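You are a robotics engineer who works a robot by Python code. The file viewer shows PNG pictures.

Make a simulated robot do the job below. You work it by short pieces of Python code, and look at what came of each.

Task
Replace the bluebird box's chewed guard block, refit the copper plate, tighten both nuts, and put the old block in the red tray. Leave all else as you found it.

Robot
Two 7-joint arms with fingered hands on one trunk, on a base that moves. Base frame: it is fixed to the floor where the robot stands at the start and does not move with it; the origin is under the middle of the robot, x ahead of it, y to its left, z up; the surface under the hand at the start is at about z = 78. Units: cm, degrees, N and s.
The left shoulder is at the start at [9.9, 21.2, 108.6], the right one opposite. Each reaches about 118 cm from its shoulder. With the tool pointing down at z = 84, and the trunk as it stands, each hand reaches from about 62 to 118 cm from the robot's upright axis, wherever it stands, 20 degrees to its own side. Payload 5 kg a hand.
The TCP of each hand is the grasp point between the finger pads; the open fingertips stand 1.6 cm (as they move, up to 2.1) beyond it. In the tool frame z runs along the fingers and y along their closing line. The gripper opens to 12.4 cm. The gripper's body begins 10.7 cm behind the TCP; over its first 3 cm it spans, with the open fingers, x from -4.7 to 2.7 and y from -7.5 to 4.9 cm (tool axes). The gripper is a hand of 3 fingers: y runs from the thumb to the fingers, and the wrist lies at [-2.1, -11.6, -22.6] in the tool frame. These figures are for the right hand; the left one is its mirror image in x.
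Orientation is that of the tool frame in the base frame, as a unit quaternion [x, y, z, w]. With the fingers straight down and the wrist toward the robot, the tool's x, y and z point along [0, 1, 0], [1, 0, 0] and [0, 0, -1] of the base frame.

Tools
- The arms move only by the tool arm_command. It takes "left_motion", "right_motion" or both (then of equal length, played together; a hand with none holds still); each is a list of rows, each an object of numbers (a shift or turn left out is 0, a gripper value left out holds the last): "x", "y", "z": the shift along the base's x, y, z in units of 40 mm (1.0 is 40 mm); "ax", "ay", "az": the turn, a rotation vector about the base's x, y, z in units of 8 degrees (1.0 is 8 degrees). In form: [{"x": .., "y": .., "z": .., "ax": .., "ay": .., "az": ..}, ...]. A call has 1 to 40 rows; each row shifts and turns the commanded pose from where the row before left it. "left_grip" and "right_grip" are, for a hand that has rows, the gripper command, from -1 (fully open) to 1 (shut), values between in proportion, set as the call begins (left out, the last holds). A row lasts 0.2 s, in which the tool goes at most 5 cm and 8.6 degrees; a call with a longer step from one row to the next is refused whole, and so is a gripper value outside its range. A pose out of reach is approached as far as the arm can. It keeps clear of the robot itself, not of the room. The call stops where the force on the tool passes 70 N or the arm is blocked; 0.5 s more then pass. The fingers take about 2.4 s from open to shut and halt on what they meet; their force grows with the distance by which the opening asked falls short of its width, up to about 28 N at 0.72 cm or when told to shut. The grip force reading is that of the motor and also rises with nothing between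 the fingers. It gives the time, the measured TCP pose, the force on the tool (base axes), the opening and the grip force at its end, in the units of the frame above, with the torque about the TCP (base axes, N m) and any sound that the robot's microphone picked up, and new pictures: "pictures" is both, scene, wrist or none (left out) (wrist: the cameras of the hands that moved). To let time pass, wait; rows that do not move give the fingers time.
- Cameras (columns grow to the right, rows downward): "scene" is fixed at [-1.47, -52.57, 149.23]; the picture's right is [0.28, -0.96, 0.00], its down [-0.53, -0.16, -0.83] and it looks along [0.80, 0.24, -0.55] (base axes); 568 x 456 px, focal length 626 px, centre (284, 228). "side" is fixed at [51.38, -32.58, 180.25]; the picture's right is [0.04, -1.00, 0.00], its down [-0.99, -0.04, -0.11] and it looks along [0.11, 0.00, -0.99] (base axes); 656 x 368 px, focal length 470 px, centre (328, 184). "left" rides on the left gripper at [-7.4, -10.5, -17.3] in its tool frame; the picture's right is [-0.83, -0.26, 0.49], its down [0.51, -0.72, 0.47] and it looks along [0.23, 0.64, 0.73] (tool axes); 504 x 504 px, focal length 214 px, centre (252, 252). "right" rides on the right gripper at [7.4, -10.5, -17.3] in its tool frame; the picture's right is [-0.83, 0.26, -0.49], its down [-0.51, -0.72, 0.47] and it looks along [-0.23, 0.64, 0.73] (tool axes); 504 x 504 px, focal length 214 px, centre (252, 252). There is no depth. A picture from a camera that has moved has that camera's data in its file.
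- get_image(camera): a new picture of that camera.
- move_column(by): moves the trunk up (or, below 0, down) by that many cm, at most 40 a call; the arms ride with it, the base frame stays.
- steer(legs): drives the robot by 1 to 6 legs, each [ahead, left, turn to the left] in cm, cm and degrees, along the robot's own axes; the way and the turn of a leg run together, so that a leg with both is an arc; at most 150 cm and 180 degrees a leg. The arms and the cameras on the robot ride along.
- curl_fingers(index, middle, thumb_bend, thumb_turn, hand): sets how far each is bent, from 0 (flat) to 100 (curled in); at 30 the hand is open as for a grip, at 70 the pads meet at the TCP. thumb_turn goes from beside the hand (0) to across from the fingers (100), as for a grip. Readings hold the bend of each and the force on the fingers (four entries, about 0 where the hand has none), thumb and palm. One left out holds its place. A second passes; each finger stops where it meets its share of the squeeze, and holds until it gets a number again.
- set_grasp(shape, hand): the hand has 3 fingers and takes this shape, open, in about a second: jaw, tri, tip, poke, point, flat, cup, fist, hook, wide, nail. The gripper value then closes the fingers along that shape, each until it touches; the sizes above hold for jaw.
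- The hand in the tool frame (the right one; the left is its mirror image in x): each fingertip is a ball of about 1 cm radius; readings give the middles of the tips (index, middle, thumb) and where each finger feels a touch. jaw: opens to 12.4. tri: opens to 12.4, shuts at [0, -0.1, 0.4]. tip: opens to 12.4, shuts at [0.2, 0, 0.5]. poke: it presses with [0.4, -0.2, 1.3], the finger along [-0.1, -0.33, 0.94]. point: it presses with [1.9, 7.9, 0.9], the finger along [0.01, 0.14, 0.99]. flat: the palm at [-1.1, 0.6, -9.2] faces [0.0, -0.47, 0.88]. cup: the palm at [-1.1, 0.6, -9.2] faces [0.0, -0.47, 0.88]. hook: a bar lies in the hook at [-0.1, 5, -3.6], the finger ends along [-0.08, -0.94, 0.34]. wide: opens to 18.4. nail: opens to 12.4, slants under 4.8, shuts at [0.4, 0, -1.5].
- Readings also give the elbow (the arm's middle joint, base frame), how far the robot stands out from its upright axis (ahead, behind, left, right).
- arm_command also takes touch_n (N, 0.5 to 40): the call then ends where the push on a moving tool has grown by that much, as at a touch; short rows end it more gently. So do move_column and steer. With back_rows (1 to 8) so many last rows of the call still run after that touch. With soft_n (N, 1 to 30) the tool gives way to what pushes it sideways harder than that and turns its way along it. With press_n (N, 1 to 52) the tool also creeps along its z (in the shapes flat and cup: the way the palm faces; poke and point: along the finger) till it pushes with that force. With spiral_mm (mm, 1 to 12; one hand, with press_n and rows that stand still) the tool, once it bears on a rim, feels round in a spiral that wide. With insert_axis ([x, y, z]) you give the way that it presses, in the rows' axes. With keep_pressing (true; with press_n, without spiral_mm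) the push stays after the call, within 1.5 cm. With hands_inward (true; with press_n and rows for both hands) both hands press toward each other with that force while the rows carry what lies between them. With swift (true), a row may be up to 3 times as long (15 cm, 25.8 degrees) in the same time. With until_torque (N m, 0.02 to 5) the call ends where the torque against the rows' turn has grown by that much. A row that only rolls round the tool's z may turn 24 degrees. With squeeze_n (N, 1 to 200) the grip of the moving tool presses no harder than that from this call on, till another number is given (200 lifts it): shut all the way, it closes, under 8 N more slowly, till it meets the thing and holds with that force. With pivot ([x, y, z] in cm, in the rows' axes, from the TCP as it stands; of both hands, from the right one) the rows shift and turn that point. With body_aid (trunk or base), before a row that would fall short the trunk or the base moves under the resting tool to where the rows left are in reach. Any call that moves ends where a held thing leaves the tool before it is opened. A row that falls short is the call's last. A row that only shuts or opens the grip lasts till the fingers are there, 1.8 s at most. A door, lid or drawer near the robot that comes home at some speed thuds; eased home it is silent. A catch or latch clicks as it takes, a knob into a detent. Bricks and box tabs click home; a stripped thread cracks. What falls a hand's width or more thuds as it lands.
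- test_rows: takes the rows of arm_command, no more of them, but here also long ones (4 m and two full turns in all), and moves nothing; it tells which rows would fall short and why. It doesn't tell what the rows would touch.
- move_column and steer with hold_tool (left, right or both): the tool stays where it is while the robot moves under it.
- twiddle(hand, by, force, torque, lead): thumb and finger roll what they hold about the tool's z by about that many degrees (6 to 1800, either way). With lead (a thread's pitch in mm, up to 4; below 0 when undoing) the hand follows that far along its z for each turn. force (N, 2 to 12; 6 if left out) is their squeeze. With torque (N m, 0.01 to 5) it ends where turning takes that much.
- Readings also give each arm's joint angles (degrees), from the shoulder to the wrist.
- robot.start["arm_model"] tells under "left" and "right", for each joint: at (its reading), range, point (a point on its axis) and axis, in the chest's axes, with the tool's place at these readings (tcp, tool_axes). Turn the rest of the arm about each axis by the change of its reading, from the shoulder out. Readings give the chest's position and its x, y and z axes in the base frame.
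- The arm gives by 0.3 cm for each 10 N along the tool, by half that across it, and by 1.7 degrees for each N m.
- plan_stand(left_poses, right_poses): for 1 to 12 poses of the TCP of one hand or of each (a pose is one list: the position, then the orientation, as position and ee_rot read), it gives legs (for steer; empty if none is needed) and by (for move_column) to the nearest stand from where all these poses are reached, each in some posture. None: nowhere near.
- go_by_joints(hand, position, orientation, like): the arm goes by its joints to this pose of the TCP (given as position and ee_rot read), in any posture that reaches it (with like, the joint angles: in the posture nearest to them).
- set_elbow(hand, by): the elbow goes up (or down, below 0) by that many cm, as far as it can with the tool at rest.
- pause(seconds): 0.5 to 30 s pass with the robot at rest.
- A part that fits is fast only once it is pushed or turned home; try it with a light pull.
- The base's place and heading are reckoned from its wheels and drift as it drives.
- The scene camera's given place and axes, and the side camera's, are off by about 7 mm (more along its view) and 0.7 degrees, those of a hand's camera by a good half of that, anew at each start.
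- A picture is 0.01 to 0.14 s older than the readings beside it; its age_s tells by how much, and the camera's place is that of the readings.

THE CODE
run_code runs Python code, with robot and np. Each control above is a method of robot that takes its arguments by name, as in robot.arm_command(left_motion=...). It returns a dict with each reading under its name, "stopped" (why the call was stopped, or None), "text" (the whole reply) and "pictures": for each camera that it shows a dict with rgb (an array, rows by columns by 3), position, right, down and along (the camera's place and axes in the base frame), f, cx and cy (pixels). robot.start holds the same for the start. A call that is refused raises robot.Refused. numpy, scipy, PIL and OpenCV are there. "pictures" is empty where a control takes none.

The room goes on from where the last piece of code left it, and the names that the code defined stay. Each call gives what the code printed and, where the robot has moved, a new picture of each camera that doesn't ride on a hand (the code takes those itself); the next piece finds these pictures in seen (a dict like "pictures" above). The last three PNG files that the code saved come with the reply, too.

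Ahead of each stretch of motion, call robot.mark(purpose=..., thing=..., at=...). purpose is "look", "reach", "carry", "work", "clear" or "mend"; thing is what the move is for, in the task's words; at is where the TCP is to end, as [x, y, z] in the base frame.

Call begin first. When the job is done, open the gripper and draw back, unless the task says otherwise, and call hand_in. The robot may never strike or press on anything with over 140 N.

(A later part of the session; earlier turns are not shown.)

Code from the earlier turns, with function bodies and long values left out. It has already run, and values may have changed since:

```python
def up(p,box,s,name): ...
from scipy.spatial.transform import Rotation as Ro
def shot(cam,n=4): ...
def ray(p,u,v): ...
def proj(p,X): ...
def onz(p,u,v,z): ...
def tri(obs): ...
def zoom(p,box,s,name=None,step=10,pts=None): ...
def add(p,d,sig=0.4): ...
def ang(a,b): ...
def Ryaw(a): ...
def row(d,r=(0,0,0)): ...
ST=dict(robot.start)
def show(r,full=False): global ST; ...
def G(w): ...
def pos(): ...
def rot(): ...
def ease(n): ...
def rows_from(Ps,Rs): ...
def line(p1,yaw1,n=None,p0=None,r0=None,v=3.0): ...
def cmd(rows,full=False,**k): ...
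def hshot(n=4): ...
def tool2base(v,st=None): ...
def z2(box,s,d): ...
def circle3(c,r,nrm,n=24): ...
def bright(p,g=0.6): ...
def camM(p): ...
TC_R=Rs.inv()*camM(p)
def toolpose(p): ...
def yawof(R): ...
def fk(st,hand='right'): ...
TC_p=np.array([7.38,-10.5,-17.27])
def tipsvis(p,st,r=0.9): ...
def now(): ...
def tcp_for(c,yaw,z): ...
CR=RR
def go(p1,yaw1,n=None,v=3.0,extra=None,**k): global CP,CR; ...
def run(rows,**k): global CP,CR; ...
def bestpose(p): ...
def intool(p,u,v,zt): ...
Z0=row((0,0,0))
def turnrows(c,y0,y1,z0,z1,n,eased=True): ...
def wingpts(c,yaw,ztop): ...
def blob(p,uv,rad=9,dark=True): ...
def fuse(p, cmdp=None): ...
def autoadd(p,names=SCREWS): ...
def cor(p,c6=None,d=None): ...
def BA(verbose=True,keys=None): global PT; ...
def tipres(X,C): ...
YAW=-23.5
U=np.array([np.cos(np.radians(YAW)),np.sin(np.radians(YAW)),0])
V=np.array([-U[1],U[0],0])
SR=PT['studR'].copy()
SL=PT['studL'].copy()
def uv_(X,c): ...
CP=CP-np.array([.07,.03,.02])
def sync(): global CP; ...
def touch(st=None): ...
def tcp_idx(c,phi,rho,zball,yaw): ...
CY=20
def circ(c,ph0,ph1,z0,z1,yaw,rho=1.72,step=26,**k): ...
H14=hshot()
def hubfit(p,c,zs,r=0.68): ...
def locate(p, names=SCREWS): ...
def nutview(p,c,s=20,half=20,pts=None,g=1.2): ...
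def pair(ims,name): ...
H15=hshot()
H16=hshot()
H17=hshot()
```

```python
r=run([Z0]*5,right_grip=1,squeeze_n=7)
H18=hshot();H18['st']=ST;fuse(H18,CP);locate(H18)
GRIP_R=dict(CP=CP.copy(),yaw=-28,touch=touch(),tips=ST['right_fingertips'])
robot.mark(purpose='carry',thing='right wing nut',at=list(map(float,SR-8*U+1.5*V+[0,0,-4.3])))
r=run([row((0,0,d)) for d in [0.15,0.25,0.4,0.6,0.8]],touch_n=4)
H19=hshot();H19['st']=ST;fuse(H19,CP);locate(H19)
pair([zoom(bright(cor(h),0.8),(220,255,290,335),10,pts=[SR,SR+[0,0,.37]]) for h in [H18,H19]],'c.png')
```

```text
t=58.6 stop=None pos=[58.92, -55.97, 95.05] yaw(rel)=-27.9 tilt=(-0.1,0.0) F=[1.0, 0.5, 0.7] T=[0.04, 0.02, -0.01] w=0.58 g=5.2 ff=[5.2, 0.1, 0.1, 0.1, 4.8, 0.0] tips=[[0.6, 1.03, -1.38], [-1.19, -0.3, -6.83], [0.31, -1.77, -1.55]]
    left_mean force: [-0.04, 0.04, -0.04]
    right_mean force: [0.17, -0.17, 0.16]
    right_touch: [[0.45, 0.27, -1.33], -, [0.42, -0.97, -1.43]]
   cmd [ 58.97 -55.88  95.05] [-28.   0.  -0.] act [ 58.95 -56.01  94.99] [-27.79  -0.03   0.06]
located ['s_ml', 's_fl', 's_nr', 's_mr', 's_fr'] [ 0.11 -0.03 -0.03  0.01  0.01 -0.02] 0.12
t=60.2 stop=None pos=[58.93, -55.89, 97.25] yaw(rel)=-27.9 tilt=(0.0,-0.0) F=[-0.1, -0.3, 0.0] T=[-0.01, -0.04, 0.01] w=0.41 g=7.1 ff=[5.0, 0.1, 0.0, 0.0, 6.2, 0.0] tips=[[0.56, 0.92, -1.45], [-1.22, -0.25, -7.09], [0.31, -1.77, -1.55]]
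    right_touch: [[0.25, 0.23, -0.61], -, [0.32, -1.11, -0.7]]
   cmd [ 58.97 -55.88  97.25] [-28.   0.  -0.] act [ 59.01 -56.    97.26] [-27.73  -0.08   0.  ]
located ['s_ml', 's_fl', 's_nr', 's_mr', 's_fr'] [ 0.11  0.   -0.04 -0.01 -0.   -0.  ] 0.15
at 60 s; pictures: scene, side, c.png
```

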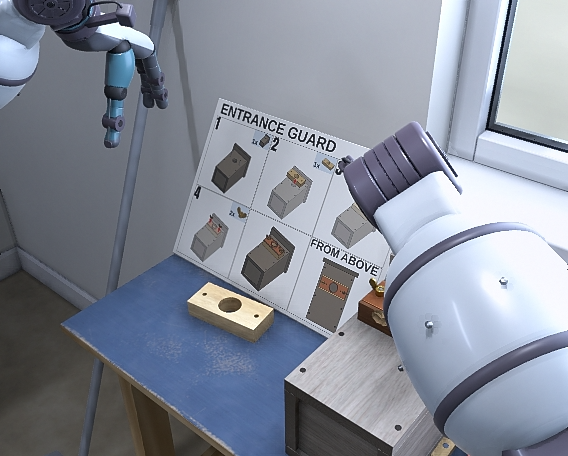

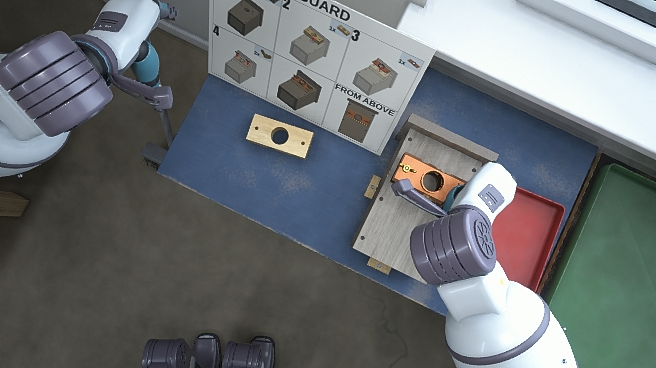

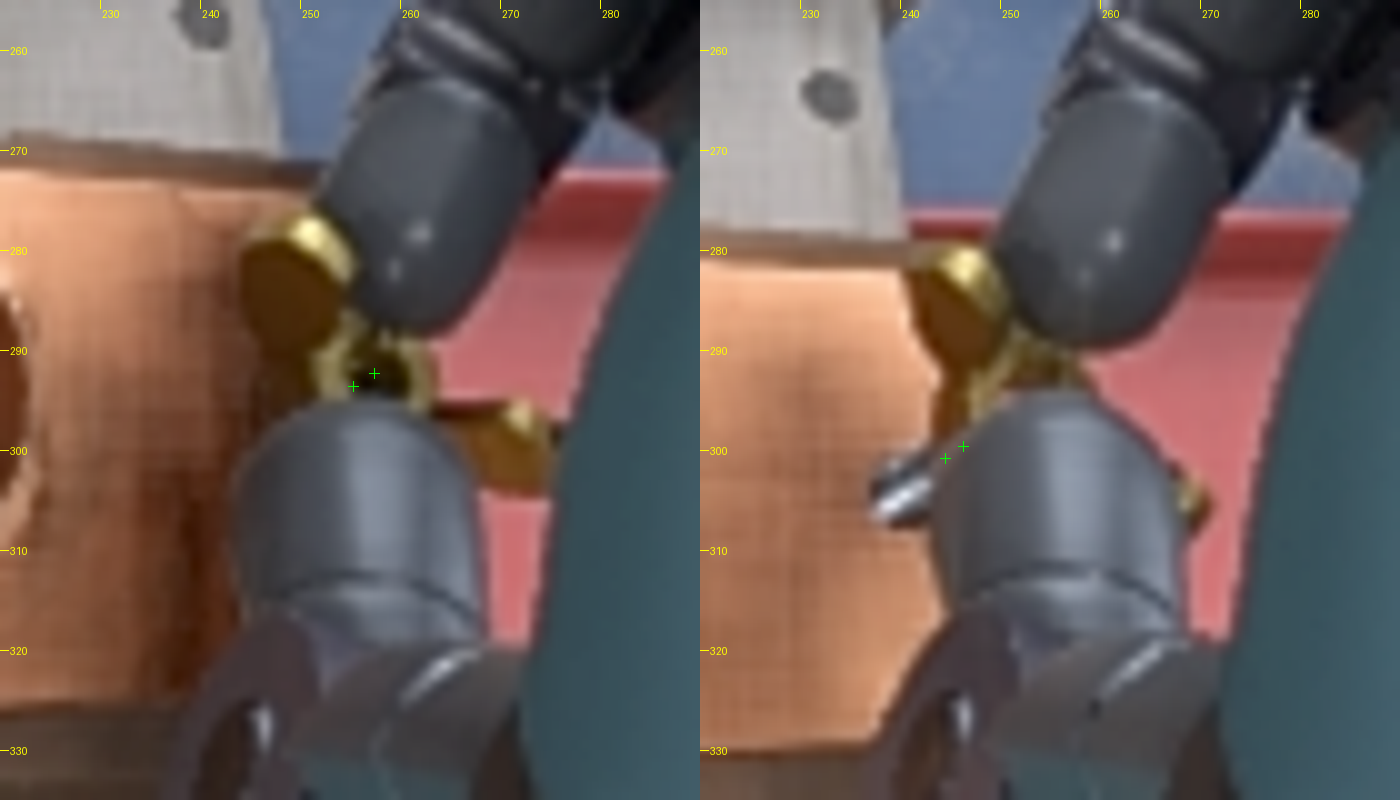

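```python
C=(SR+SL)/2
ZB=92.06
PARK_R=C-9.5*U-4.5*V;PARK_R[2]=ZB
PC=np.array([0.3,-0.4,0])
from scipy.interpolate import CubicSpline,PchipInterpolator
def pathrows(pts,yaws,n,rad=1.0):
    # smooth path from the commanded pose through waypoints; yaws as numbers relative to the box
    P=np.array([CP]+[np.array(p,float) for p in pts]); Y=np.r_[yawof(CR)[0],yaws]
    L=np.r_[0,np.cumsum(np.sqrt(np.linalg.norm(np.diff(P,axis=0),axis=1)**2+(0.25*np.diff(Y))**2)+1e-6)]
    s=ease(n)*L[-1]
    fp=PchipInterpolator(L,P)(s); fy=PchipInterpolator(L,Y)(s)
    Rs=[Ryaw(YAW+a) for a in fy]; Rs[0]=CR
    return rows_from(fp,Rs)
t=tcp_for(PARK_R,0,93.0)
run(pathrows([tcp_for(PARK_R+0.6*U,-2,96.6),tcp_for(PARK_R,0,94.5),t],[-2,0,0],11))
H20=hshot();H20['st']=ST;fuse(H20,CP);locate(H20)
s=shot('scene')
zoom(bright(cor(H20),0.8),(220,255,290,335),10,'c.png')
zoom(bright(s,0.8),(380,330,460,410),10,'a.png')
```

```text
t=62.7 stop=None pos=[50.92, -51.64, 92.92] yaw(rel)=-0.1 tilt=(-0.2,-0.0) F=[-0.2, 0.8, 0.0] T=[-0.01, 0.0, 0.01] w=0.41 g=6.9 ff=[5.1, 0.0, 0.0, 0.0, 5.7, 0.1] tips=[[0.56, 0.92, -1.45], [-1.22, -0.25, -7.09], [0.31, -1.77, -1.55]]
    right_touch: [[0.29, 0.2, -0.62], -, [0.29, -1.05, -0.73]]
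   cmd [ 51.03 -51.54  93.  ] [ 0.  0. -0.] act [ 51.1  -51.51  92.93] [-0.09  0.   -0.03]
located ['s_nl', 's_ml', 's_nr'] [ 0.02  0.03 -0.02  0.   -0.01  0.  ] 0.03
at 63 s; pictures: scene, side, c.png, a.png
```

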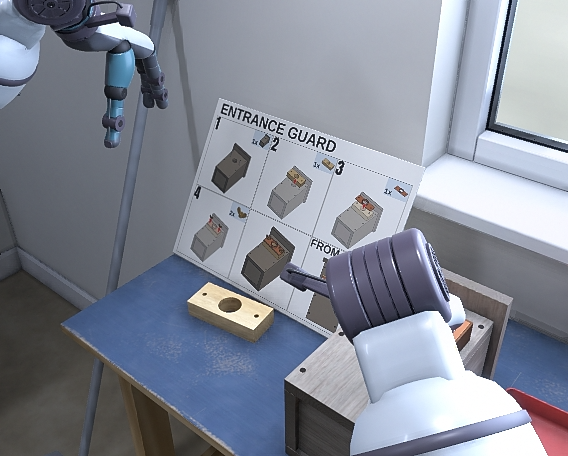

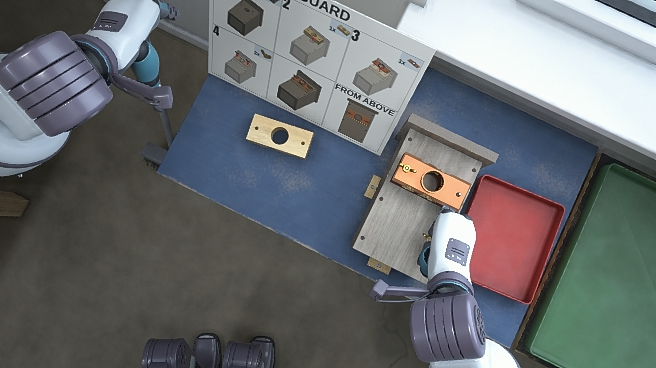

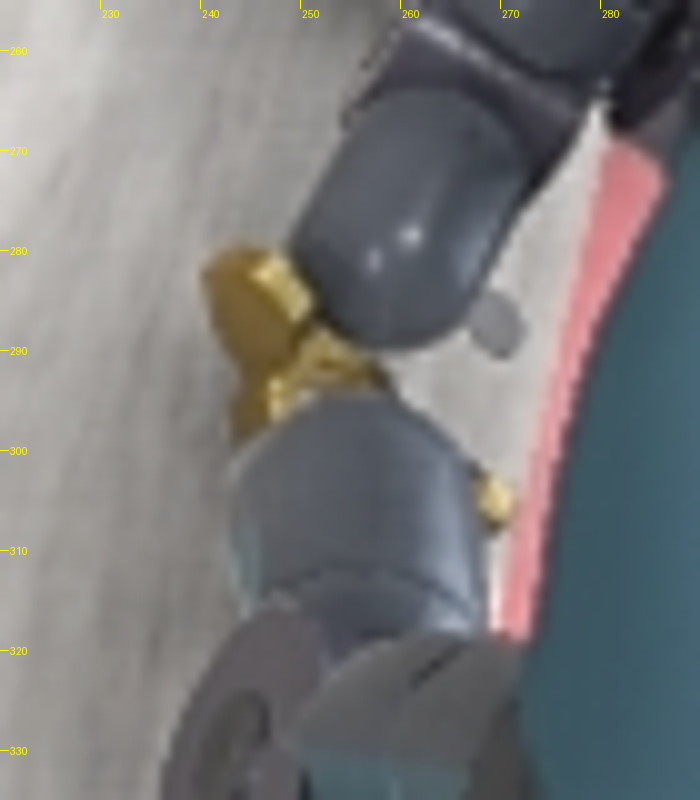

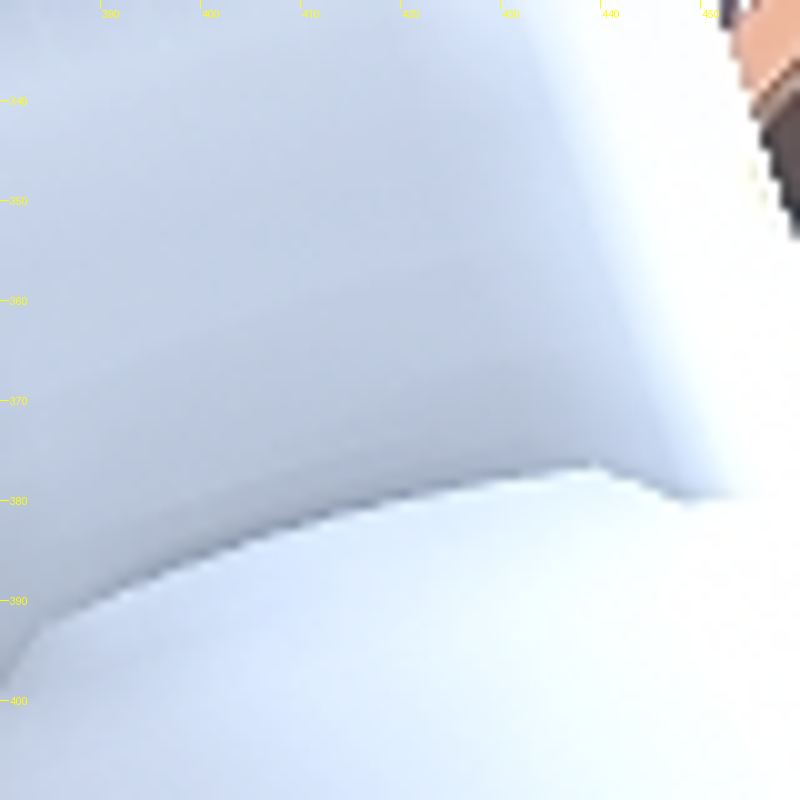

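```python
r=run([row((0,0,-0.12))]*11,touch_n=2)
sync();print(CP)
H21=hshot();H21['st']=ST;fuse(H21);locate(H21)
zoom(bright(cor(H21),0.8),(220,255,290,335),10,'c.png')
```

```text
t=65.4 stop=stopped in row 11 (right hand): the force on the tool changed by as much as was asked; the commanded pose now lies on the row's line, as far along as the tool got pos=[51.03, -51.45, 91.98] yaw(rel)=-0.1 tilt=(-0.2,-0.0) F=[0.3, -0.2, 0.0] T=[0.01, 0.0, -0.02] w=0.41 g=7.3 ff=[5.5, 0.0, 0.0, 0.1, 6.4, 0.1] tips=[[0.56, 0.92, -1.45], [-1.22, -0.25, -7.09], [0.31, -1.77, -1.55]]
    right_touch: [[0.3, 0.18, -0.72], -, [0.19, -1.12, -0.67]]
   cmd [ 51.03 -51.54  91.68] [ 0.  0. -0.] act [ 51.17 -51.54  92.01] [-0.16 -0.17 -0.03]
[ 51.03468634 -51.53893084  91.99333006]
located ['s_nl', 's_ml', 's_nr'] [ 0.06 -0.03 -0.02  0.    0.   -0.01] 0.1
at 65 s; pictures: scene, side, c.png
```

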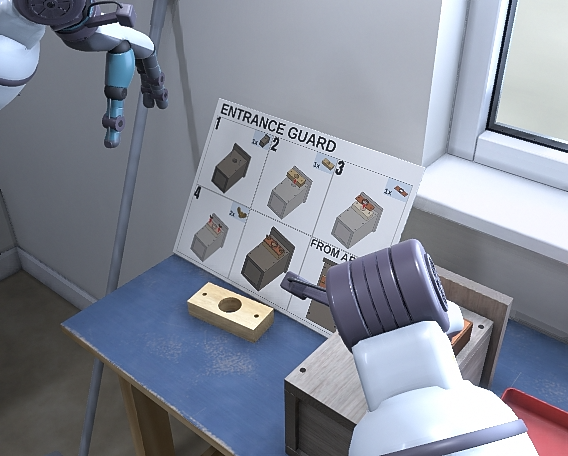

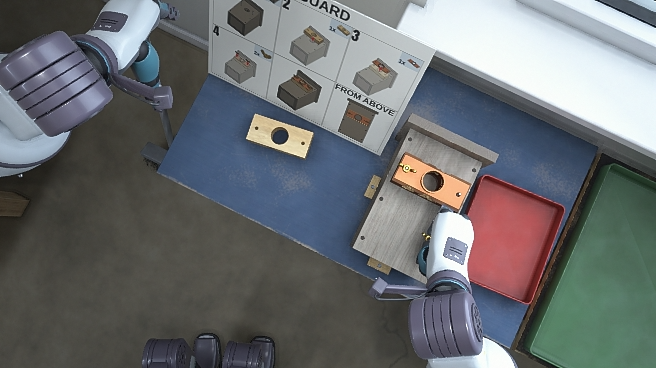

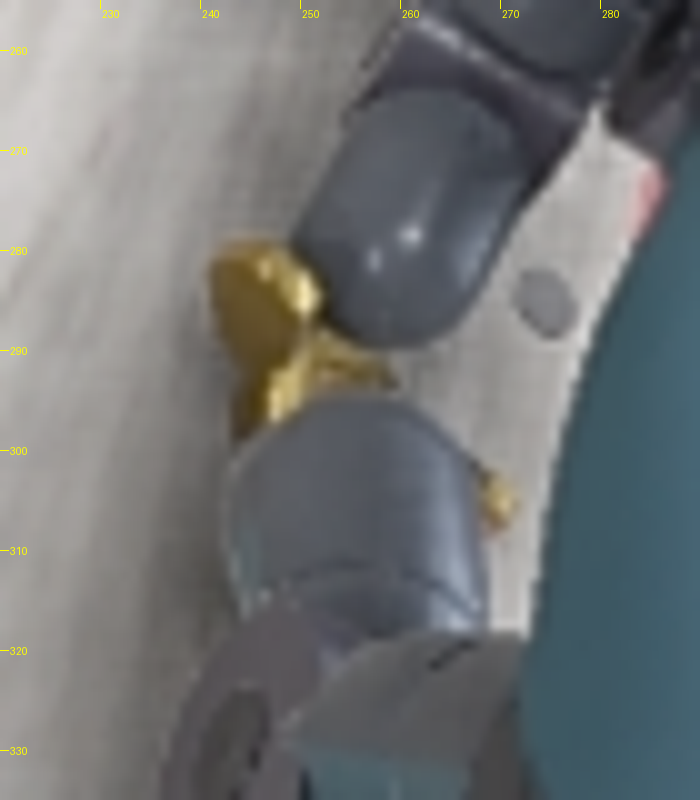

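```python
robot.mark(purpose='clear',thing='right wing nut',at=list(map(float,CP+[0,0,6])))
run([Z0,Z0,Z0]+[row((0,0,d)) for d in [0.4,0.9,1.6,2.0,1.6]],right_grip=G(2.3))
H22=hshot();H22['st']=ST;fuse(H22,CP);locate(H22)
IDX=np.array([0.0,4.7,0.48])
tg=tcp_idx(SL,5,1.85,96.65,CY)
robot.mark(purpose='reach',thing='left wing nut',at=list(map(float,tg)))
run(pathrows([tg+[0,0,3.0]-1.5*V-1.0*U,tg+[0,0,2.2]],[17,CY],8),right_grip=G(7.5))
H23=hshot();H23['st']=ST;fuse(H23,CP);locate(H23)
go(tg,CY,n=4)
H24=hshot();H24['st']=ST;fuse(H24,CP);locate(H24)
pair([nutview(H22,PARK_R+[0,0,.95],17,g=.9),nutview(H24,SL,17,g=.9)],'c.png')
up(H24,None,2,'a.png')
```

```text
t=68.3 stop=None pos=[50.97, -51.45, 98.51] yaw(rel)=-0.1 tilt=(-0.2,-0.0) F=[0.7, 0.5, -0.4] T=[0.02, 0.04, 0.02] w=2.35 g=0.1 ff=[0.0, 0.0, 0.0, 0.1, 0.0, 0.1] tips=[[0.35, 2.17, -1.37], [-1.16, -0.4, -5.76], [0.27, -2.3, -1.62]]
   cmd [ 51.03 -51.54  98.49] [ 0.  0. -0.] act [ 51.1  -51.5   98.62] [-0.2  -0.23 -0.18]
located ['s_nl', 's_ml', 's_nr'] [ 0.   -0.04 -0.   -0.    0.01 -0.01] 0.03
t=70.3 stop=None pos=[60.39, -46.33, 99.29] yaw(rel)=19.9 tilt=(0.1,-0.2) F=[0.0, 0.2, 0.4] T=[0.0, -0.01, -0.01] w=7.18 g=0.1 ff=[0.1, 0.1, 0.0, 0.1, 0.1, 0.1] tips=[[-0.01, 4.7, 0.57], [-1.16, -0.4, -5.76], [0.05, -4.83, 0.29]]
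   cmd [ 60.44 -46.28  99.33] [20.  0. -0.] act [ 60.58 -46.29  99.3 ] [19.77  0.1  -0.29]
located ['s_nl', 's_ml', 's_fl', 's_mr'] [ 0.04 -0.04  0.04 -0.01  0.03  0.  ] 0.13
t=71.6 stop=None pos=[60.34, -46.39, 97.2] yaw(rel)=19.8 tilt=(0.0,-0.2) F=[-0.1, 0.0, -0.1] T=[0.03, -0.02, 0.01] w=7.18 g=0.1 ff=[0.1, 0.0, 0.0, 0.1, 0.0, 0.1] tips=[[-0.01, 4.7, 0.57], [-1.16, -0.4, -5.76], [0.05, -4.83, 0.29]]
   cmd [ 60.44 -46.28  97.13] [20.  0. -0.] act [ 60.6  -46.48  97.27] [19.72 -0.02 -0.29]
located ['s_nl', 's_ml', 's_mr'] [0.09 0.04 0.   0.01 0.01 0.02] 0.08
at 72 s; pictures: scene, side, c.png, a.png
```

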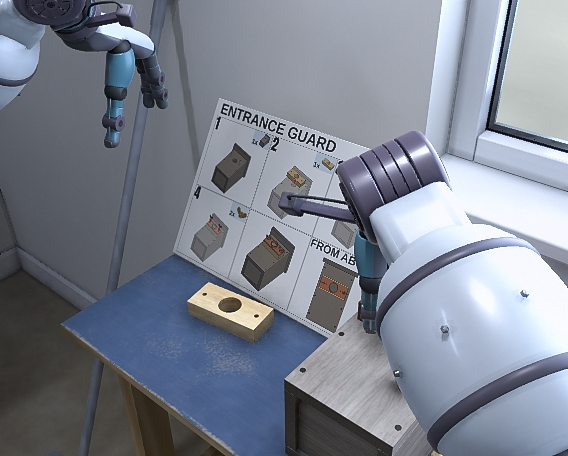

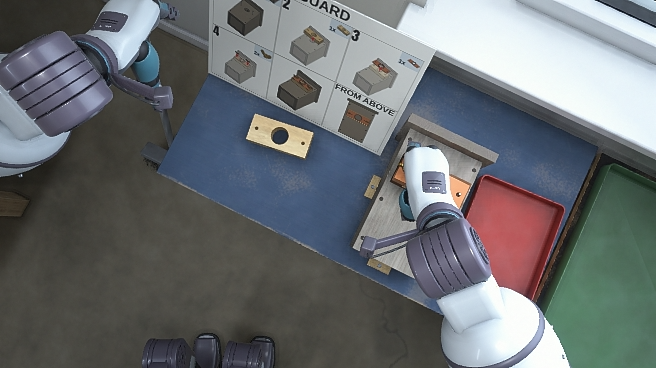

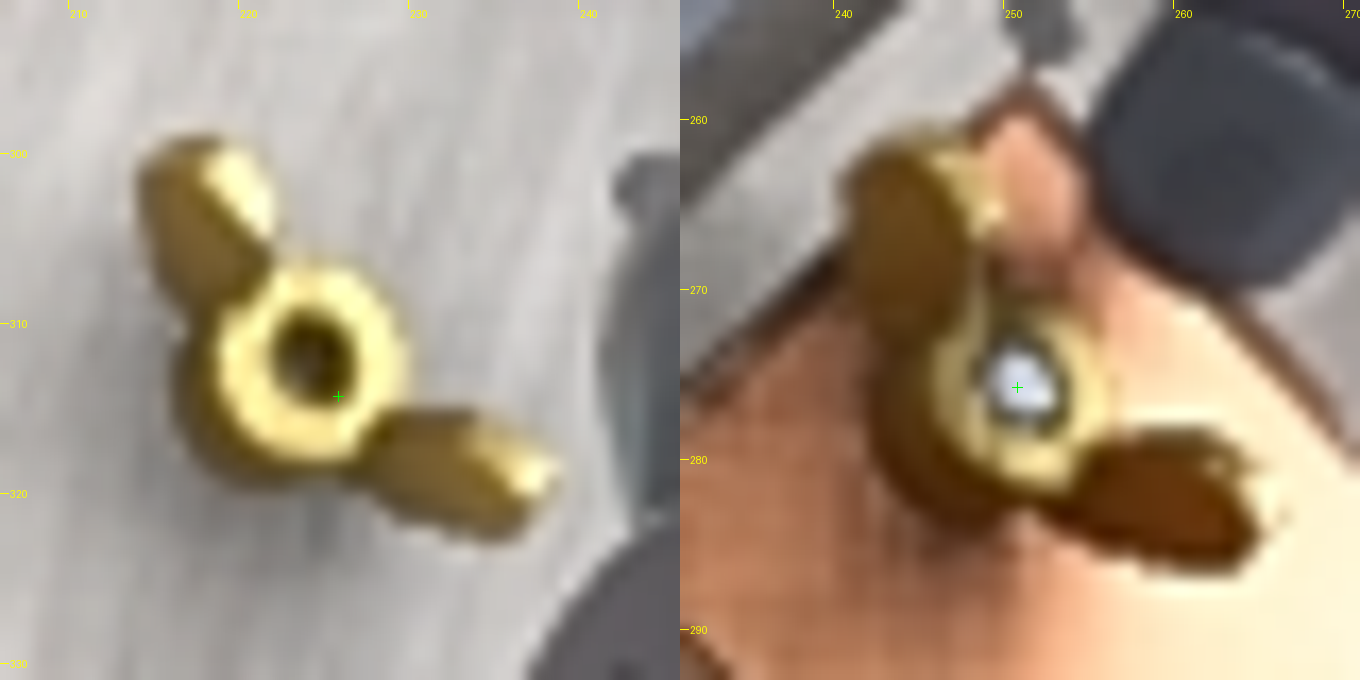

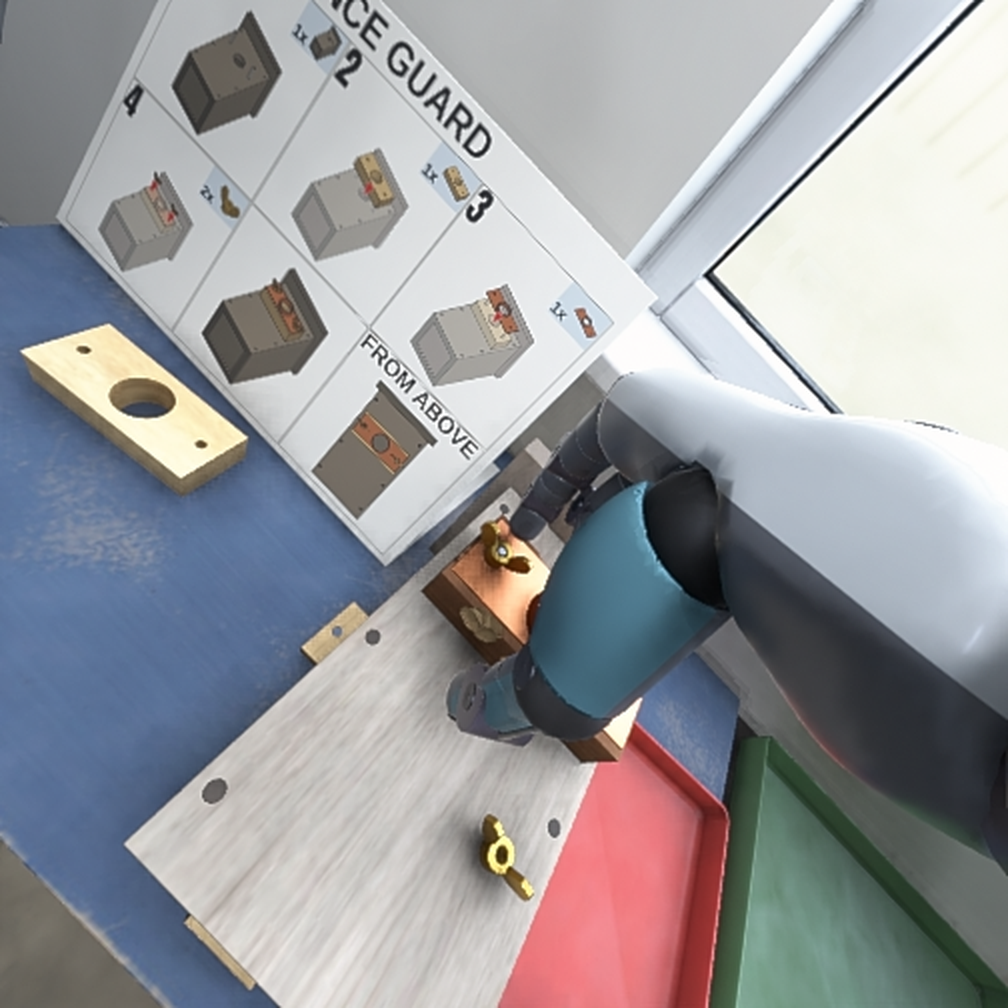

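```python
robot.mark(purpose='work',thing='left wing nut',at=list(map(float,tcp_idx(SL,50,1.72,96.95,CY))))
IDX=np.array([0.0,4.7,0.55])
circ(SL,5,68,96.65,96.65,CY,step=21)
A1=hshot(2);A1['st']=ST;fuse(A1,CP);locate(A1)
go(tcp_idx(SL,82,1.72,96.65,CY),CY,n=2)
A2=hshot(2);A2['st']=ST;fuse(A2,CP);locate(A2)
go(tcp_idx(SL,100,1.72,96.65,CY),CY,n=2)
A3=hshot(2);A3['st']=ST;fuse(A3,CP);locate(A3)
pair([nutview(h,SL,11,g=.9) for h in [A1,A2,A3]],'c.png')
```

```text
t=73.1 stop=None pos=[59.82, -44.58, 97.23] yaw(rel)=19.8 tilt=(0.0,-0.2) F=[0.5, -0.9, 0.1] T=[0.0, 0.0, -0.06] w=7.33 g=0.0 ff=[1.5, 0.0, 0.0, 0.0, 0.0, 0.0] tips=[[0.03, 4.78, 0.48], [-1.16, -0.4, -5.76], [0.05, -4.83, 0.29]]
    right_touch: [[0.23, 3.97, 0.51], -, -]
   cmd [ 59.91 -44.48  97.2 ] [20.  0. -0.] act [ 59.91 -44.64  97.24] [19.57 -0.08 -0.24]
located ['s_nl', 's_ml', 's_mr'] [ 0.13 -0.04  0.01  0.01  0.02 -0.01] 0.12
t=73.9 stop=None pos=[59.69, -44.3, 97.26] yaw(rel)=19.6 tilt=(-0.1,-0.2) F=[2.9, -1.3, -0.6] T=[-0.05, -0.01, -0.07] w=7.48 g=0.1 ff=[1.9, 0.0, 0.0, 0.0, 0.1, 0.0] tips=[[-0.07, 4.74, 0.42], [-1.16, -0.4, -5.76], [0.08, -4.78, 0.28]]
    right_touch: [[0.03, 3.9, 0.48], -, -]
   cmd [ 59.59 -44.22  97.2 ] [20.  0. -0.] act [ 59.72 -44.32  97.16] [19.55 -0.06 -0.19]
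located ['s_nl', 's_ml', 's_mr'] [ 0.09  0.02  0.02  0.02  0.   -0.02] 0.11
t=74.8 stop=None pos=[59.15, -44.18, 97.18] yaw(rel)=19.8 tilt=(0.0,-0.2) F=[3.1, -0.4, -0.3] T=[-0.04, -0.03, 0.01] w=7.41 g=0.2 ff=[2.1, 0.0, 0.0, 0.0, 0.1, 0.0] tips=[[-0.07, 4.74, 0.42], [-1.16, -0.4, -5.76], [0.08, -4.78, 0.28]]
    right_touch: [[-0.19, 3.97, 0.54], -, -]
   cmd [ 59.09 -44.02  97.2 ] [20.  0. -0.] act [ 59.23 -43.99  97.17] [19.68 -0.   -0.22]
located ['s_nl', 's_ml', 's_mr'] [0.08 0.03 0.01 0.01 0.01 0.01] 0.09
at 75 s; pictures: scene, side, c.png
```

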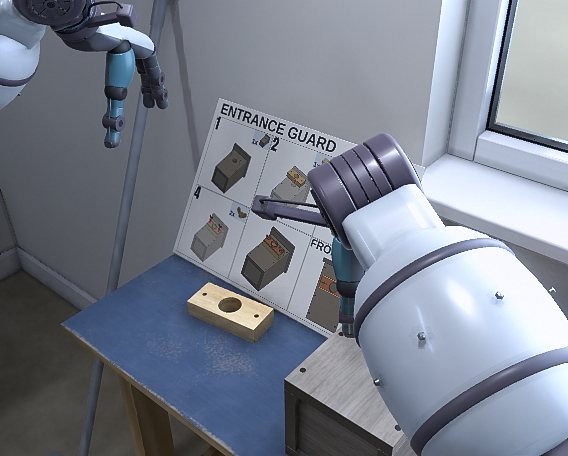

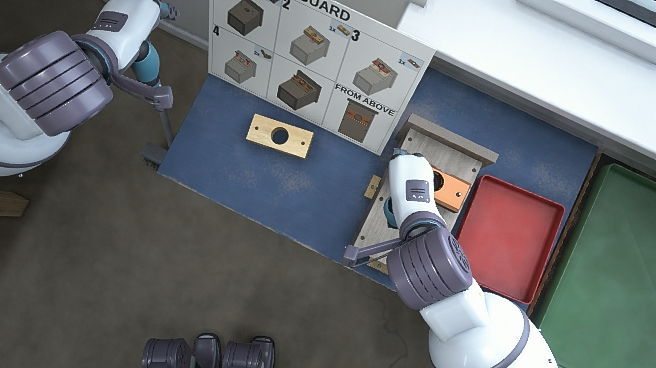

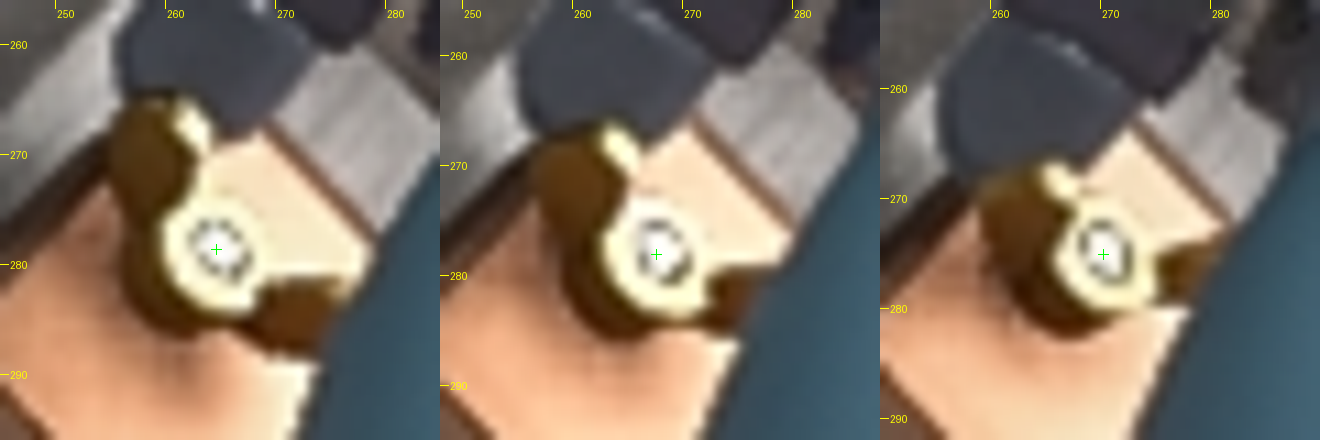

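```python
robot.mark(purpose='work',thing='left wing nut',at=list(map(float,tcp_idx(SL,58,1.72,96.95,CY))))
circ(SL,100,958,96.65,96.85,CY)
circ(SL,958,1318,96.85,96.93,CY)
A4=hshot(2);A4['st']=ST;fuse(A4,CP);locate(A4)
pair([nutview(A4,SL,17,pts=[SL+[0,0,k*0.5] for k in [-2,-1,1,2]],g=.9)],'c.png')
```

```text
t=82.3 stop=None pos=[57.18, -46.69, 97.51] yaw(rel)=19.9 tilt=(-0.2,-0.2) F=[-1.4, 0.7, -0.5] T=[-0.01, 0.01, 0.07] w=7.16 g=0.1 ff=[2.3, 0.1, 0.0, 0.1, 0.0, 0.1] tips=[[-0.12, 4.52, 0.51], [-1.16, -0.4, -5.76], [0.08, -4.78, 0.28]]
    right_touch: [[-0.22, 5.62, 0.08], -, -]
   cmd [ 57.27 -46.66  97.4 ] [20.  0. -0.] act [ 57.23 -46.62  97.38] [19.94 -0.1  -0.19]
t=86.4 stop=None pos=[57.28, -46.65, 97.64] yaw(rel)=19.9 tilt=(-0.2,-0.2) F=[-1.3, 2.2, 0.9] T=[-0.02, 0.0, 0.12] w=7.2 g=0.1 ff=[2.2, 0.0, 0.0, 0.0, 0.0, 0.1] tips=[[-0.04, 4.5, 0.47], [-1.16, -0.4, -5.76], [0.08, -4.78, 0.28]]
    right_touch: [[-0.22, 5.46, 0.16], -, -]
   cmd [ 57.27 -46.66  97.48] [20.  0. -0.] act [ 57.49 -46.67  97.58] [20.08 -0.11 -0.06]
located ['s_nl', 's_ml', 's_nr', 's_mr'] [-0.01  0.    0.08 -0.01  0.02  0.01] 0.19
at 87 s; pictures: scene, side, c.png
```

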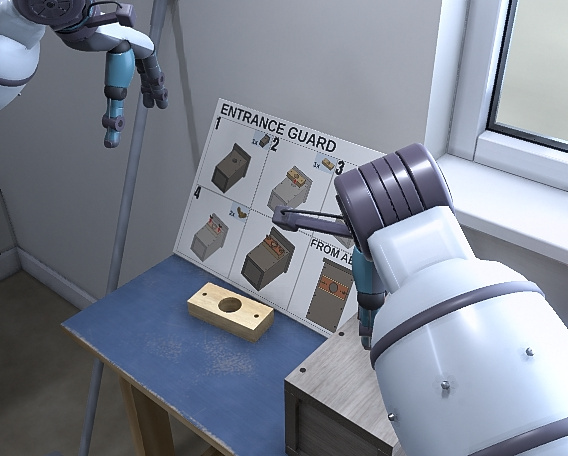

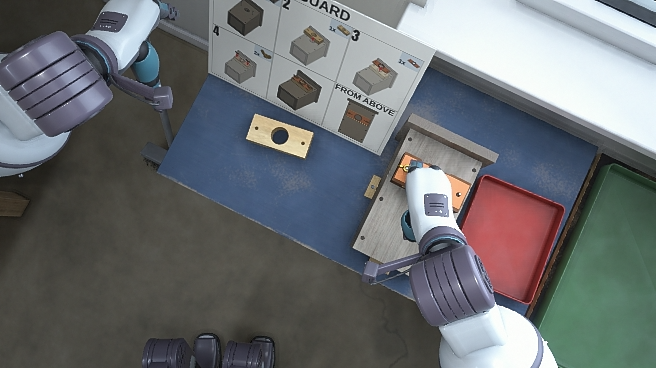

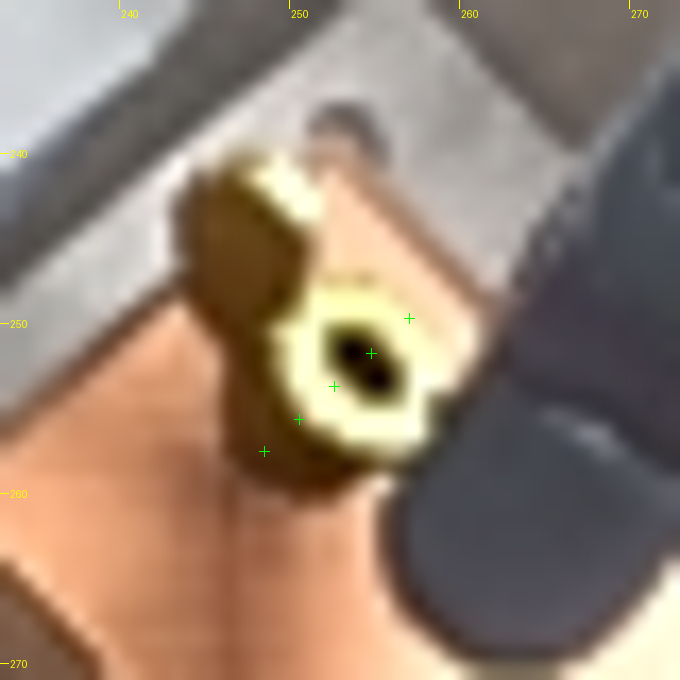

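```python
circ(SL,1318,1505,96.93,96.97,CY)
A5=hshot(2);A5['st']=ST;fuse(A5,CP);locate(A5)
pair([nutview(A5,SL,17,pts=[SL+[0,0,k*0.5] for k in [-2,-1,1,2]],g=.9)],'c.png')
```

```text
t=89.2 stop=None pos=[60.01, -44.61, 97.68] yaw(rel)=19.8 tilt=(-0.2,-0.2) F=[2.2, -1.6, 0.1] T=[-0.01, -0.02, -0.05] w=7.64 g=0.0 ff=[1.7, 0.0, 0.0, 0.0, 0.0, 0.1] tips=[[-0.08, 4.81, 0.49], [-1.16, -0.4, -5.76], [0.08, -4.78, 0.28]]
    right_touch: [[0.31, 3.95, 0.51], -, -]
   cmd [ 59.97 -44.55  97.52] [20.  0. -0.] act [ 60.11 -44.73  97.7 ] [19.72 -0.28 -0.3 ]
located ['s_nl', 's_ml', 's_mr'] [0.09 0.03 0.01 0.01 0.01 0.  ] 0.08
at 89 s; pictures: scene, side, c.png
```

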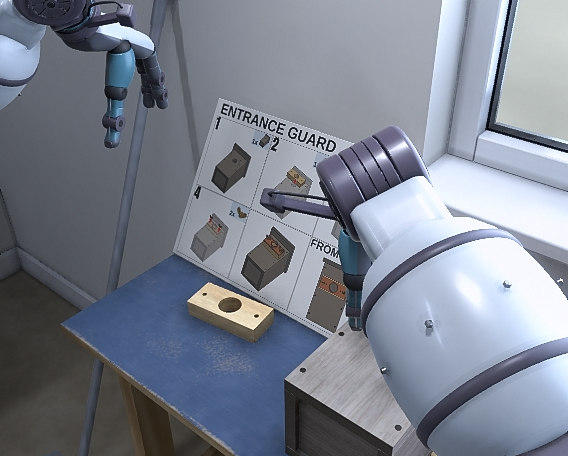

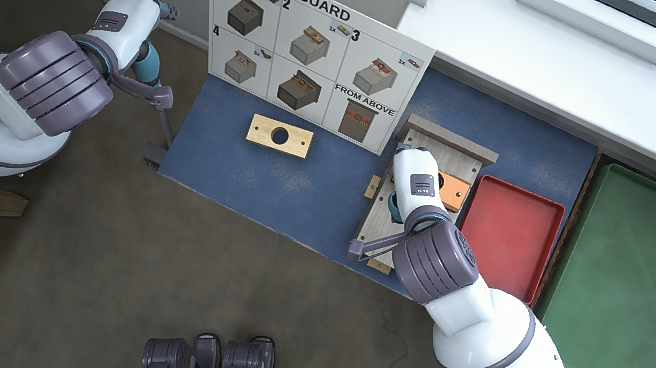

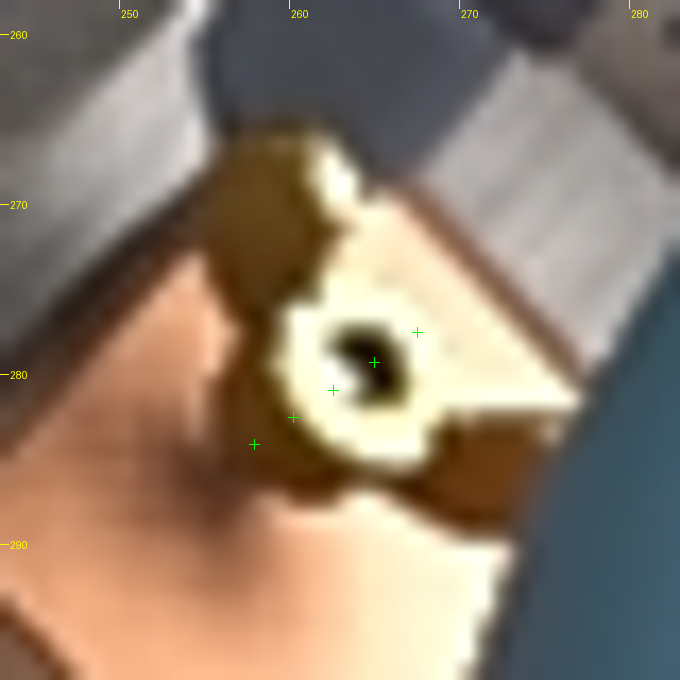

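```python
circ(SL,1505,1685,96.97,97.0,CY)
A6=hshot(2);A6['st']=ST;fuse(A6,CP);locate(A6)
pair([nutview(A6,SL,17,pts=[SL+[0,0,k*0.5] for k in [-2,-1,1,2]],g=.9)],'c.png')
```

```text
t=91.4 stop=None pos=[57.32, -46.84, 97.71] yaw(rel)=19.9 tilt=(-0.2,-0.3) F=[-0.7, -0.3, 1.0] T=[-0.01, -0.01, -0.02] w=7.45 g=0.1 ff=[0.1, 0.1, 0.1, 0.0, 0.0, 0.0] tips=[[-0.01, 4.75, 0.51], [-1.16, -0.4, -5.76], [0.08, -4.78, 0.28]]
   cmd [ 57.4  -46.83  97.55] [20.  0. -0.] act [ 57.58 -46.85  97.53] [19.83 -0.13 -0.13]
located ['s_nl', 's_ml', 's_nr', 's_mr'] [ 0.05  0.04  0.03  0.02 -0.   -0.02] 0.14
at 91 s; pictures: scene, side, c.png
```

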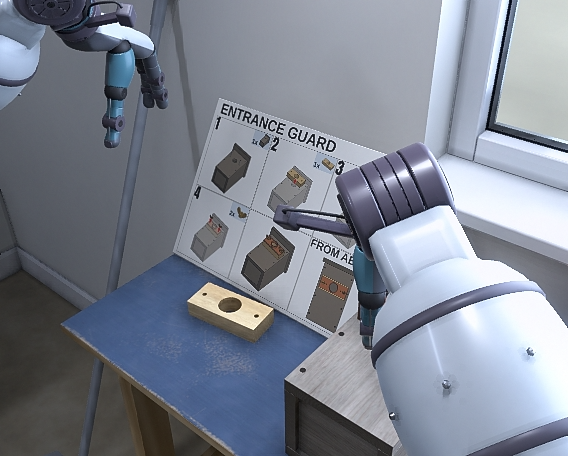

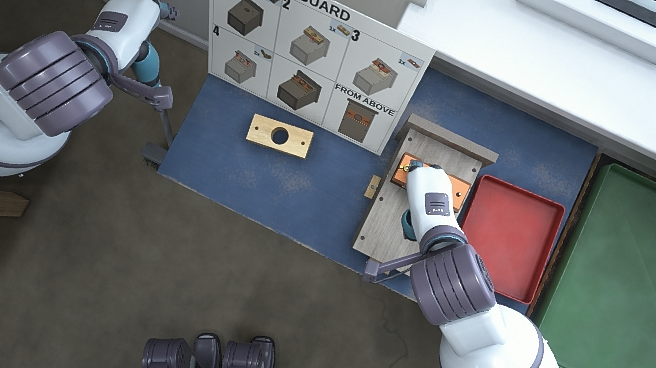

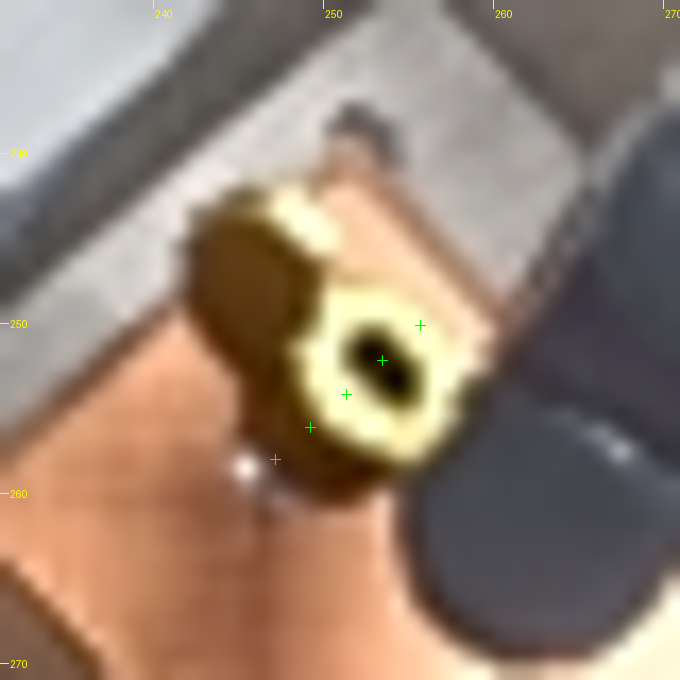

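```python
def truepose(p):
    t,R=toolpose(p); d=p.get('off',np.zeros(6)); Rc=camM(p)*Ro.from_rotvec(d[3:],degrees=True); R=Rc*TC_R.inv()
    return p['position']+d[:3]-R.apply(TC_p),R
print('H17',truepose(H17)[0]-np.array([58.97,-55.88,95.05]),'H20',truepose(H20)[0]-[51.03,-51.54,93.],'H24',truepose(H24)[0]-[60.44,-46.28,97.13],'A6',truepose(A6)[0]-CP)
w=uv_(onz(cor(A6),248.7,243.8,97.6),SL);ny=np.degrees(np.arctan2(w[1],w[0]))-90;print(w,ny)
ny=float(np.clip(round(ny),-20,25))
CP=CP+np.array([0.09,-0.06,0.03])
PC=np.array([0.42,-0.22,0])
robot.mark(purpose='reach',thing='left wing nut',at=list(map(float,tcp_for(SL,ny,94.9))))
run([row((0,0,0.9)),row((0,0,1.3))])
go(tcp_for(SL,ny,98.2),ny,n=7,right_grip=G(2.3))
go(tcp_for(SL,ny,94.9),ny,n=5)
A7=hshot();A7['st']=ST;fuse(A7,CP);locate(A7);print(truepose(A7)[0]-CP, truepose(A7)[1].inv().apply(SL-truepose(A7)[0]))
zoom(bright(cor(A7),0.8),(220,250,300,345),10,'c.png',pts=[SL,SL+[0,0,.42]])
```

```text
H17 [ 0.07884406 -0.10479319 -0.08380321] H20 [ 0.0076077   0.01129197 -0.06995911] H24 [ 0.11257806 -0.06200936  0.0740297 ] A6 [0.09130868 0.02982011 0.08150717]
[-0.63  1.05 97.6 ] 30.963756532073518
t=92.3 stop=None pos=[57.39, -46.75, 99.89] yaw(rel)=19.9 tilt=(-0.2,-0.3) F=[0.3, 0.5, 0.4] T=[-0.02, -0.02, 0.02] w=7.45 g=0.0 ff=[0.0, 0.0, 0.1, 0.1, 0.0, 0.0] tips=[[-0.01, 4.75, 0.51], [-1.16, -0.4, -5.76], [0.08, -4.78, 0.28]]
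   cmd [ 57.49 -46.89  99.78] [20.  0. -0.] act [ 57.48 -46.85  99.76] [19.82 -0.19 -0.16]
t=94.1 stop=None pos=[63.5, -46.36, 98.17] yaw(rel)=24.8 tilt=(0.1,-0.2) F=[-0.3, -0.3, -1.1] T=[-0.02, 0.02, 0.01] w=2.44 g=0.0 ff=[0.0, 0.0, 0.1, 0.0, 0.0, 0.0] tips=[[0.51, 2.05, -1.47], [-1.32, -0.4, -5.67], [0.27, -2.26, -1.77]]
   cmd [ 63.61 -46.39  98.2 ] [25.  0. -0.] act [ 63.63 -46.41  98.2 ] [24.77 -0.05 -0.2 ]
t=95.4 stop=None pos=[63.41, -46.39, 94.96] yaw(rel)=24.8 tilt=(-0.0,-0.2) F=[0.0, 0.7, 0.0] T=[-0.03, 0.01, 0.03] w=2.38 g=0.0 ff=[0.0, 0.1, 0.0, 0.1, 0.1, 0.0] tips=[[0.47, 2.19, -1.53], [-1.32, -0.4, -5.67], [0.33, -2.29, -1.56]]
   cmd [ 63.61 -46.39  94.9 ] [25.  0. -0.] act [ 63.51 -46.42  95.  ] [24.86 -0.03 -0.34]
located ['s_nl', 's_ml', 's_mr'] [ 0.08  0.06 -0.06  0.01  0.01  0.01] 0.11
[-0.01716125  0.05283025 -0.0090311 ] [ 0.36054146 -0.20480304 -1.18751501]
at 95 s; pictures: scene, side, c.png
```

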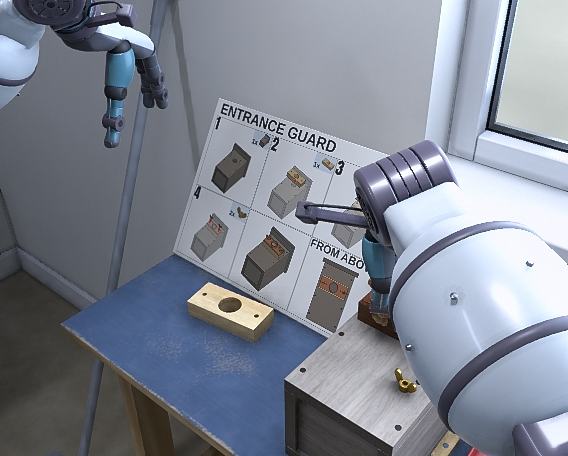

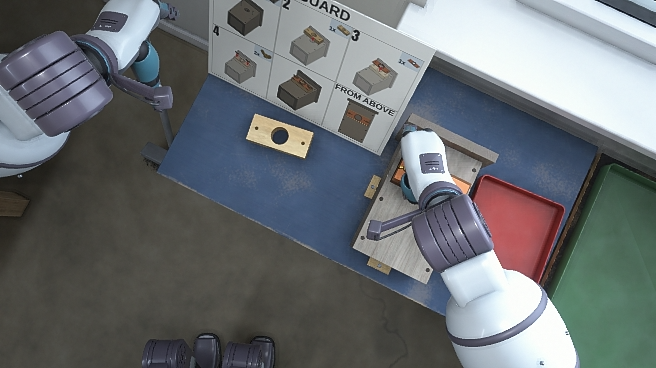

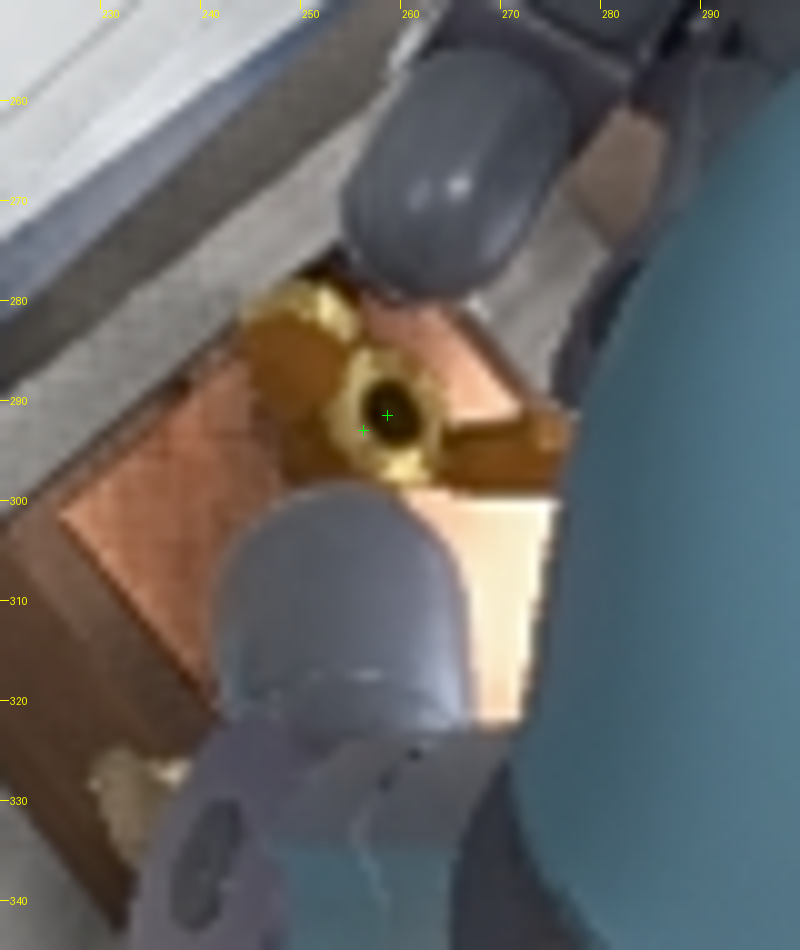

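```python
r=run([Z0]*5,right_grip=1,squeeze_n=7)
A8=hshot();A8['st']=ST;fuse(A8,CP);locate(A8)
PARK_L=C-9.5*U+4.5*V;PARK_L[2]=ZB
robot.mark(purpose='carry',thing='left wing nut',at=list(map(float,tcp_for(PARK_L,0,91.7))))
r=run([row((0,0,d)) for d in [0.15,0.25,0.4,0.6,0.8]],touch_n=4)
A9=hshot();A9['st']=ST;fuse(A9,CP);locate(A9)
pair([zoom(bright(cor(h),0.8),(220,255,290,335),10,pts=[SL,SL+[0,0,.42]]) for h in [A8,A9]],'c.png')
```

```text
t=97.6 stop=None pos=[63.35, -46.29, 94.98] yaw(rel)=24.8 tilt=(-0.0,-0.3) F=[1.0, -0.4, 0.2] T=[-0.02, 0.03, 0.01] w=0.74 g=3.2 ff=[3.3, 0.0, 0.1, 0.0, 3.2, 0.0] tips=[[0.64, 1.16, -1.44], [-1.35, -0.34, -6.55], [0.21, -1.85, -1.71]]
    left_mean force: [0.05, 0.1, 0.1]
    right_mean force: [0.24, 0.31, 0.12]
    right_touch: [[0.37, 0.42, -1.42], -, [0.26, -1.02, -1.56]]
   cmd [ 63.61 -46.39  94.9 ] [25.  0. -0.] act [ 63.66 -46.36  94.96] [24.85 -0.17 -0.32]
located ['s_ml', 's_mr'] [ 0.11  0.02  0.02  0.02  0.   -0.01] 0.03
t=99.2 stop=None pos=[63.59, -46.4, 97.29] yaw(rel)=24.8 tilt=(-0.0,-0.3) F=[0.2, -0.1, 1.0] T=[-0.01, 0.01, -0.02] w=0.74 g=3.2 ff=[3.1, 0.0, 0.0, 0.1, 3.3, 0.1] tips=[[0.64, 1.16, -1.44], [-1.35, -0.34, -6.55], [0.21, -1.85, -1.71]]
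    right_touch: [[0.34, 0.4, -1.41], -, [0.26, -1.12, -1.6]]
   cmd [ 63.61 -46.39  97.1 ] [25.  0. -0.] act [ 63.65 -46.32  97.13] [24.77 -0.11 -0.3 ]
located ['s_nl', 's_ml', 's_mr'] [ 0.05  0.04 -0.02  0.01 -0.    0.01] 0.04
at 99 s; pictures: scene, side, c.png
```

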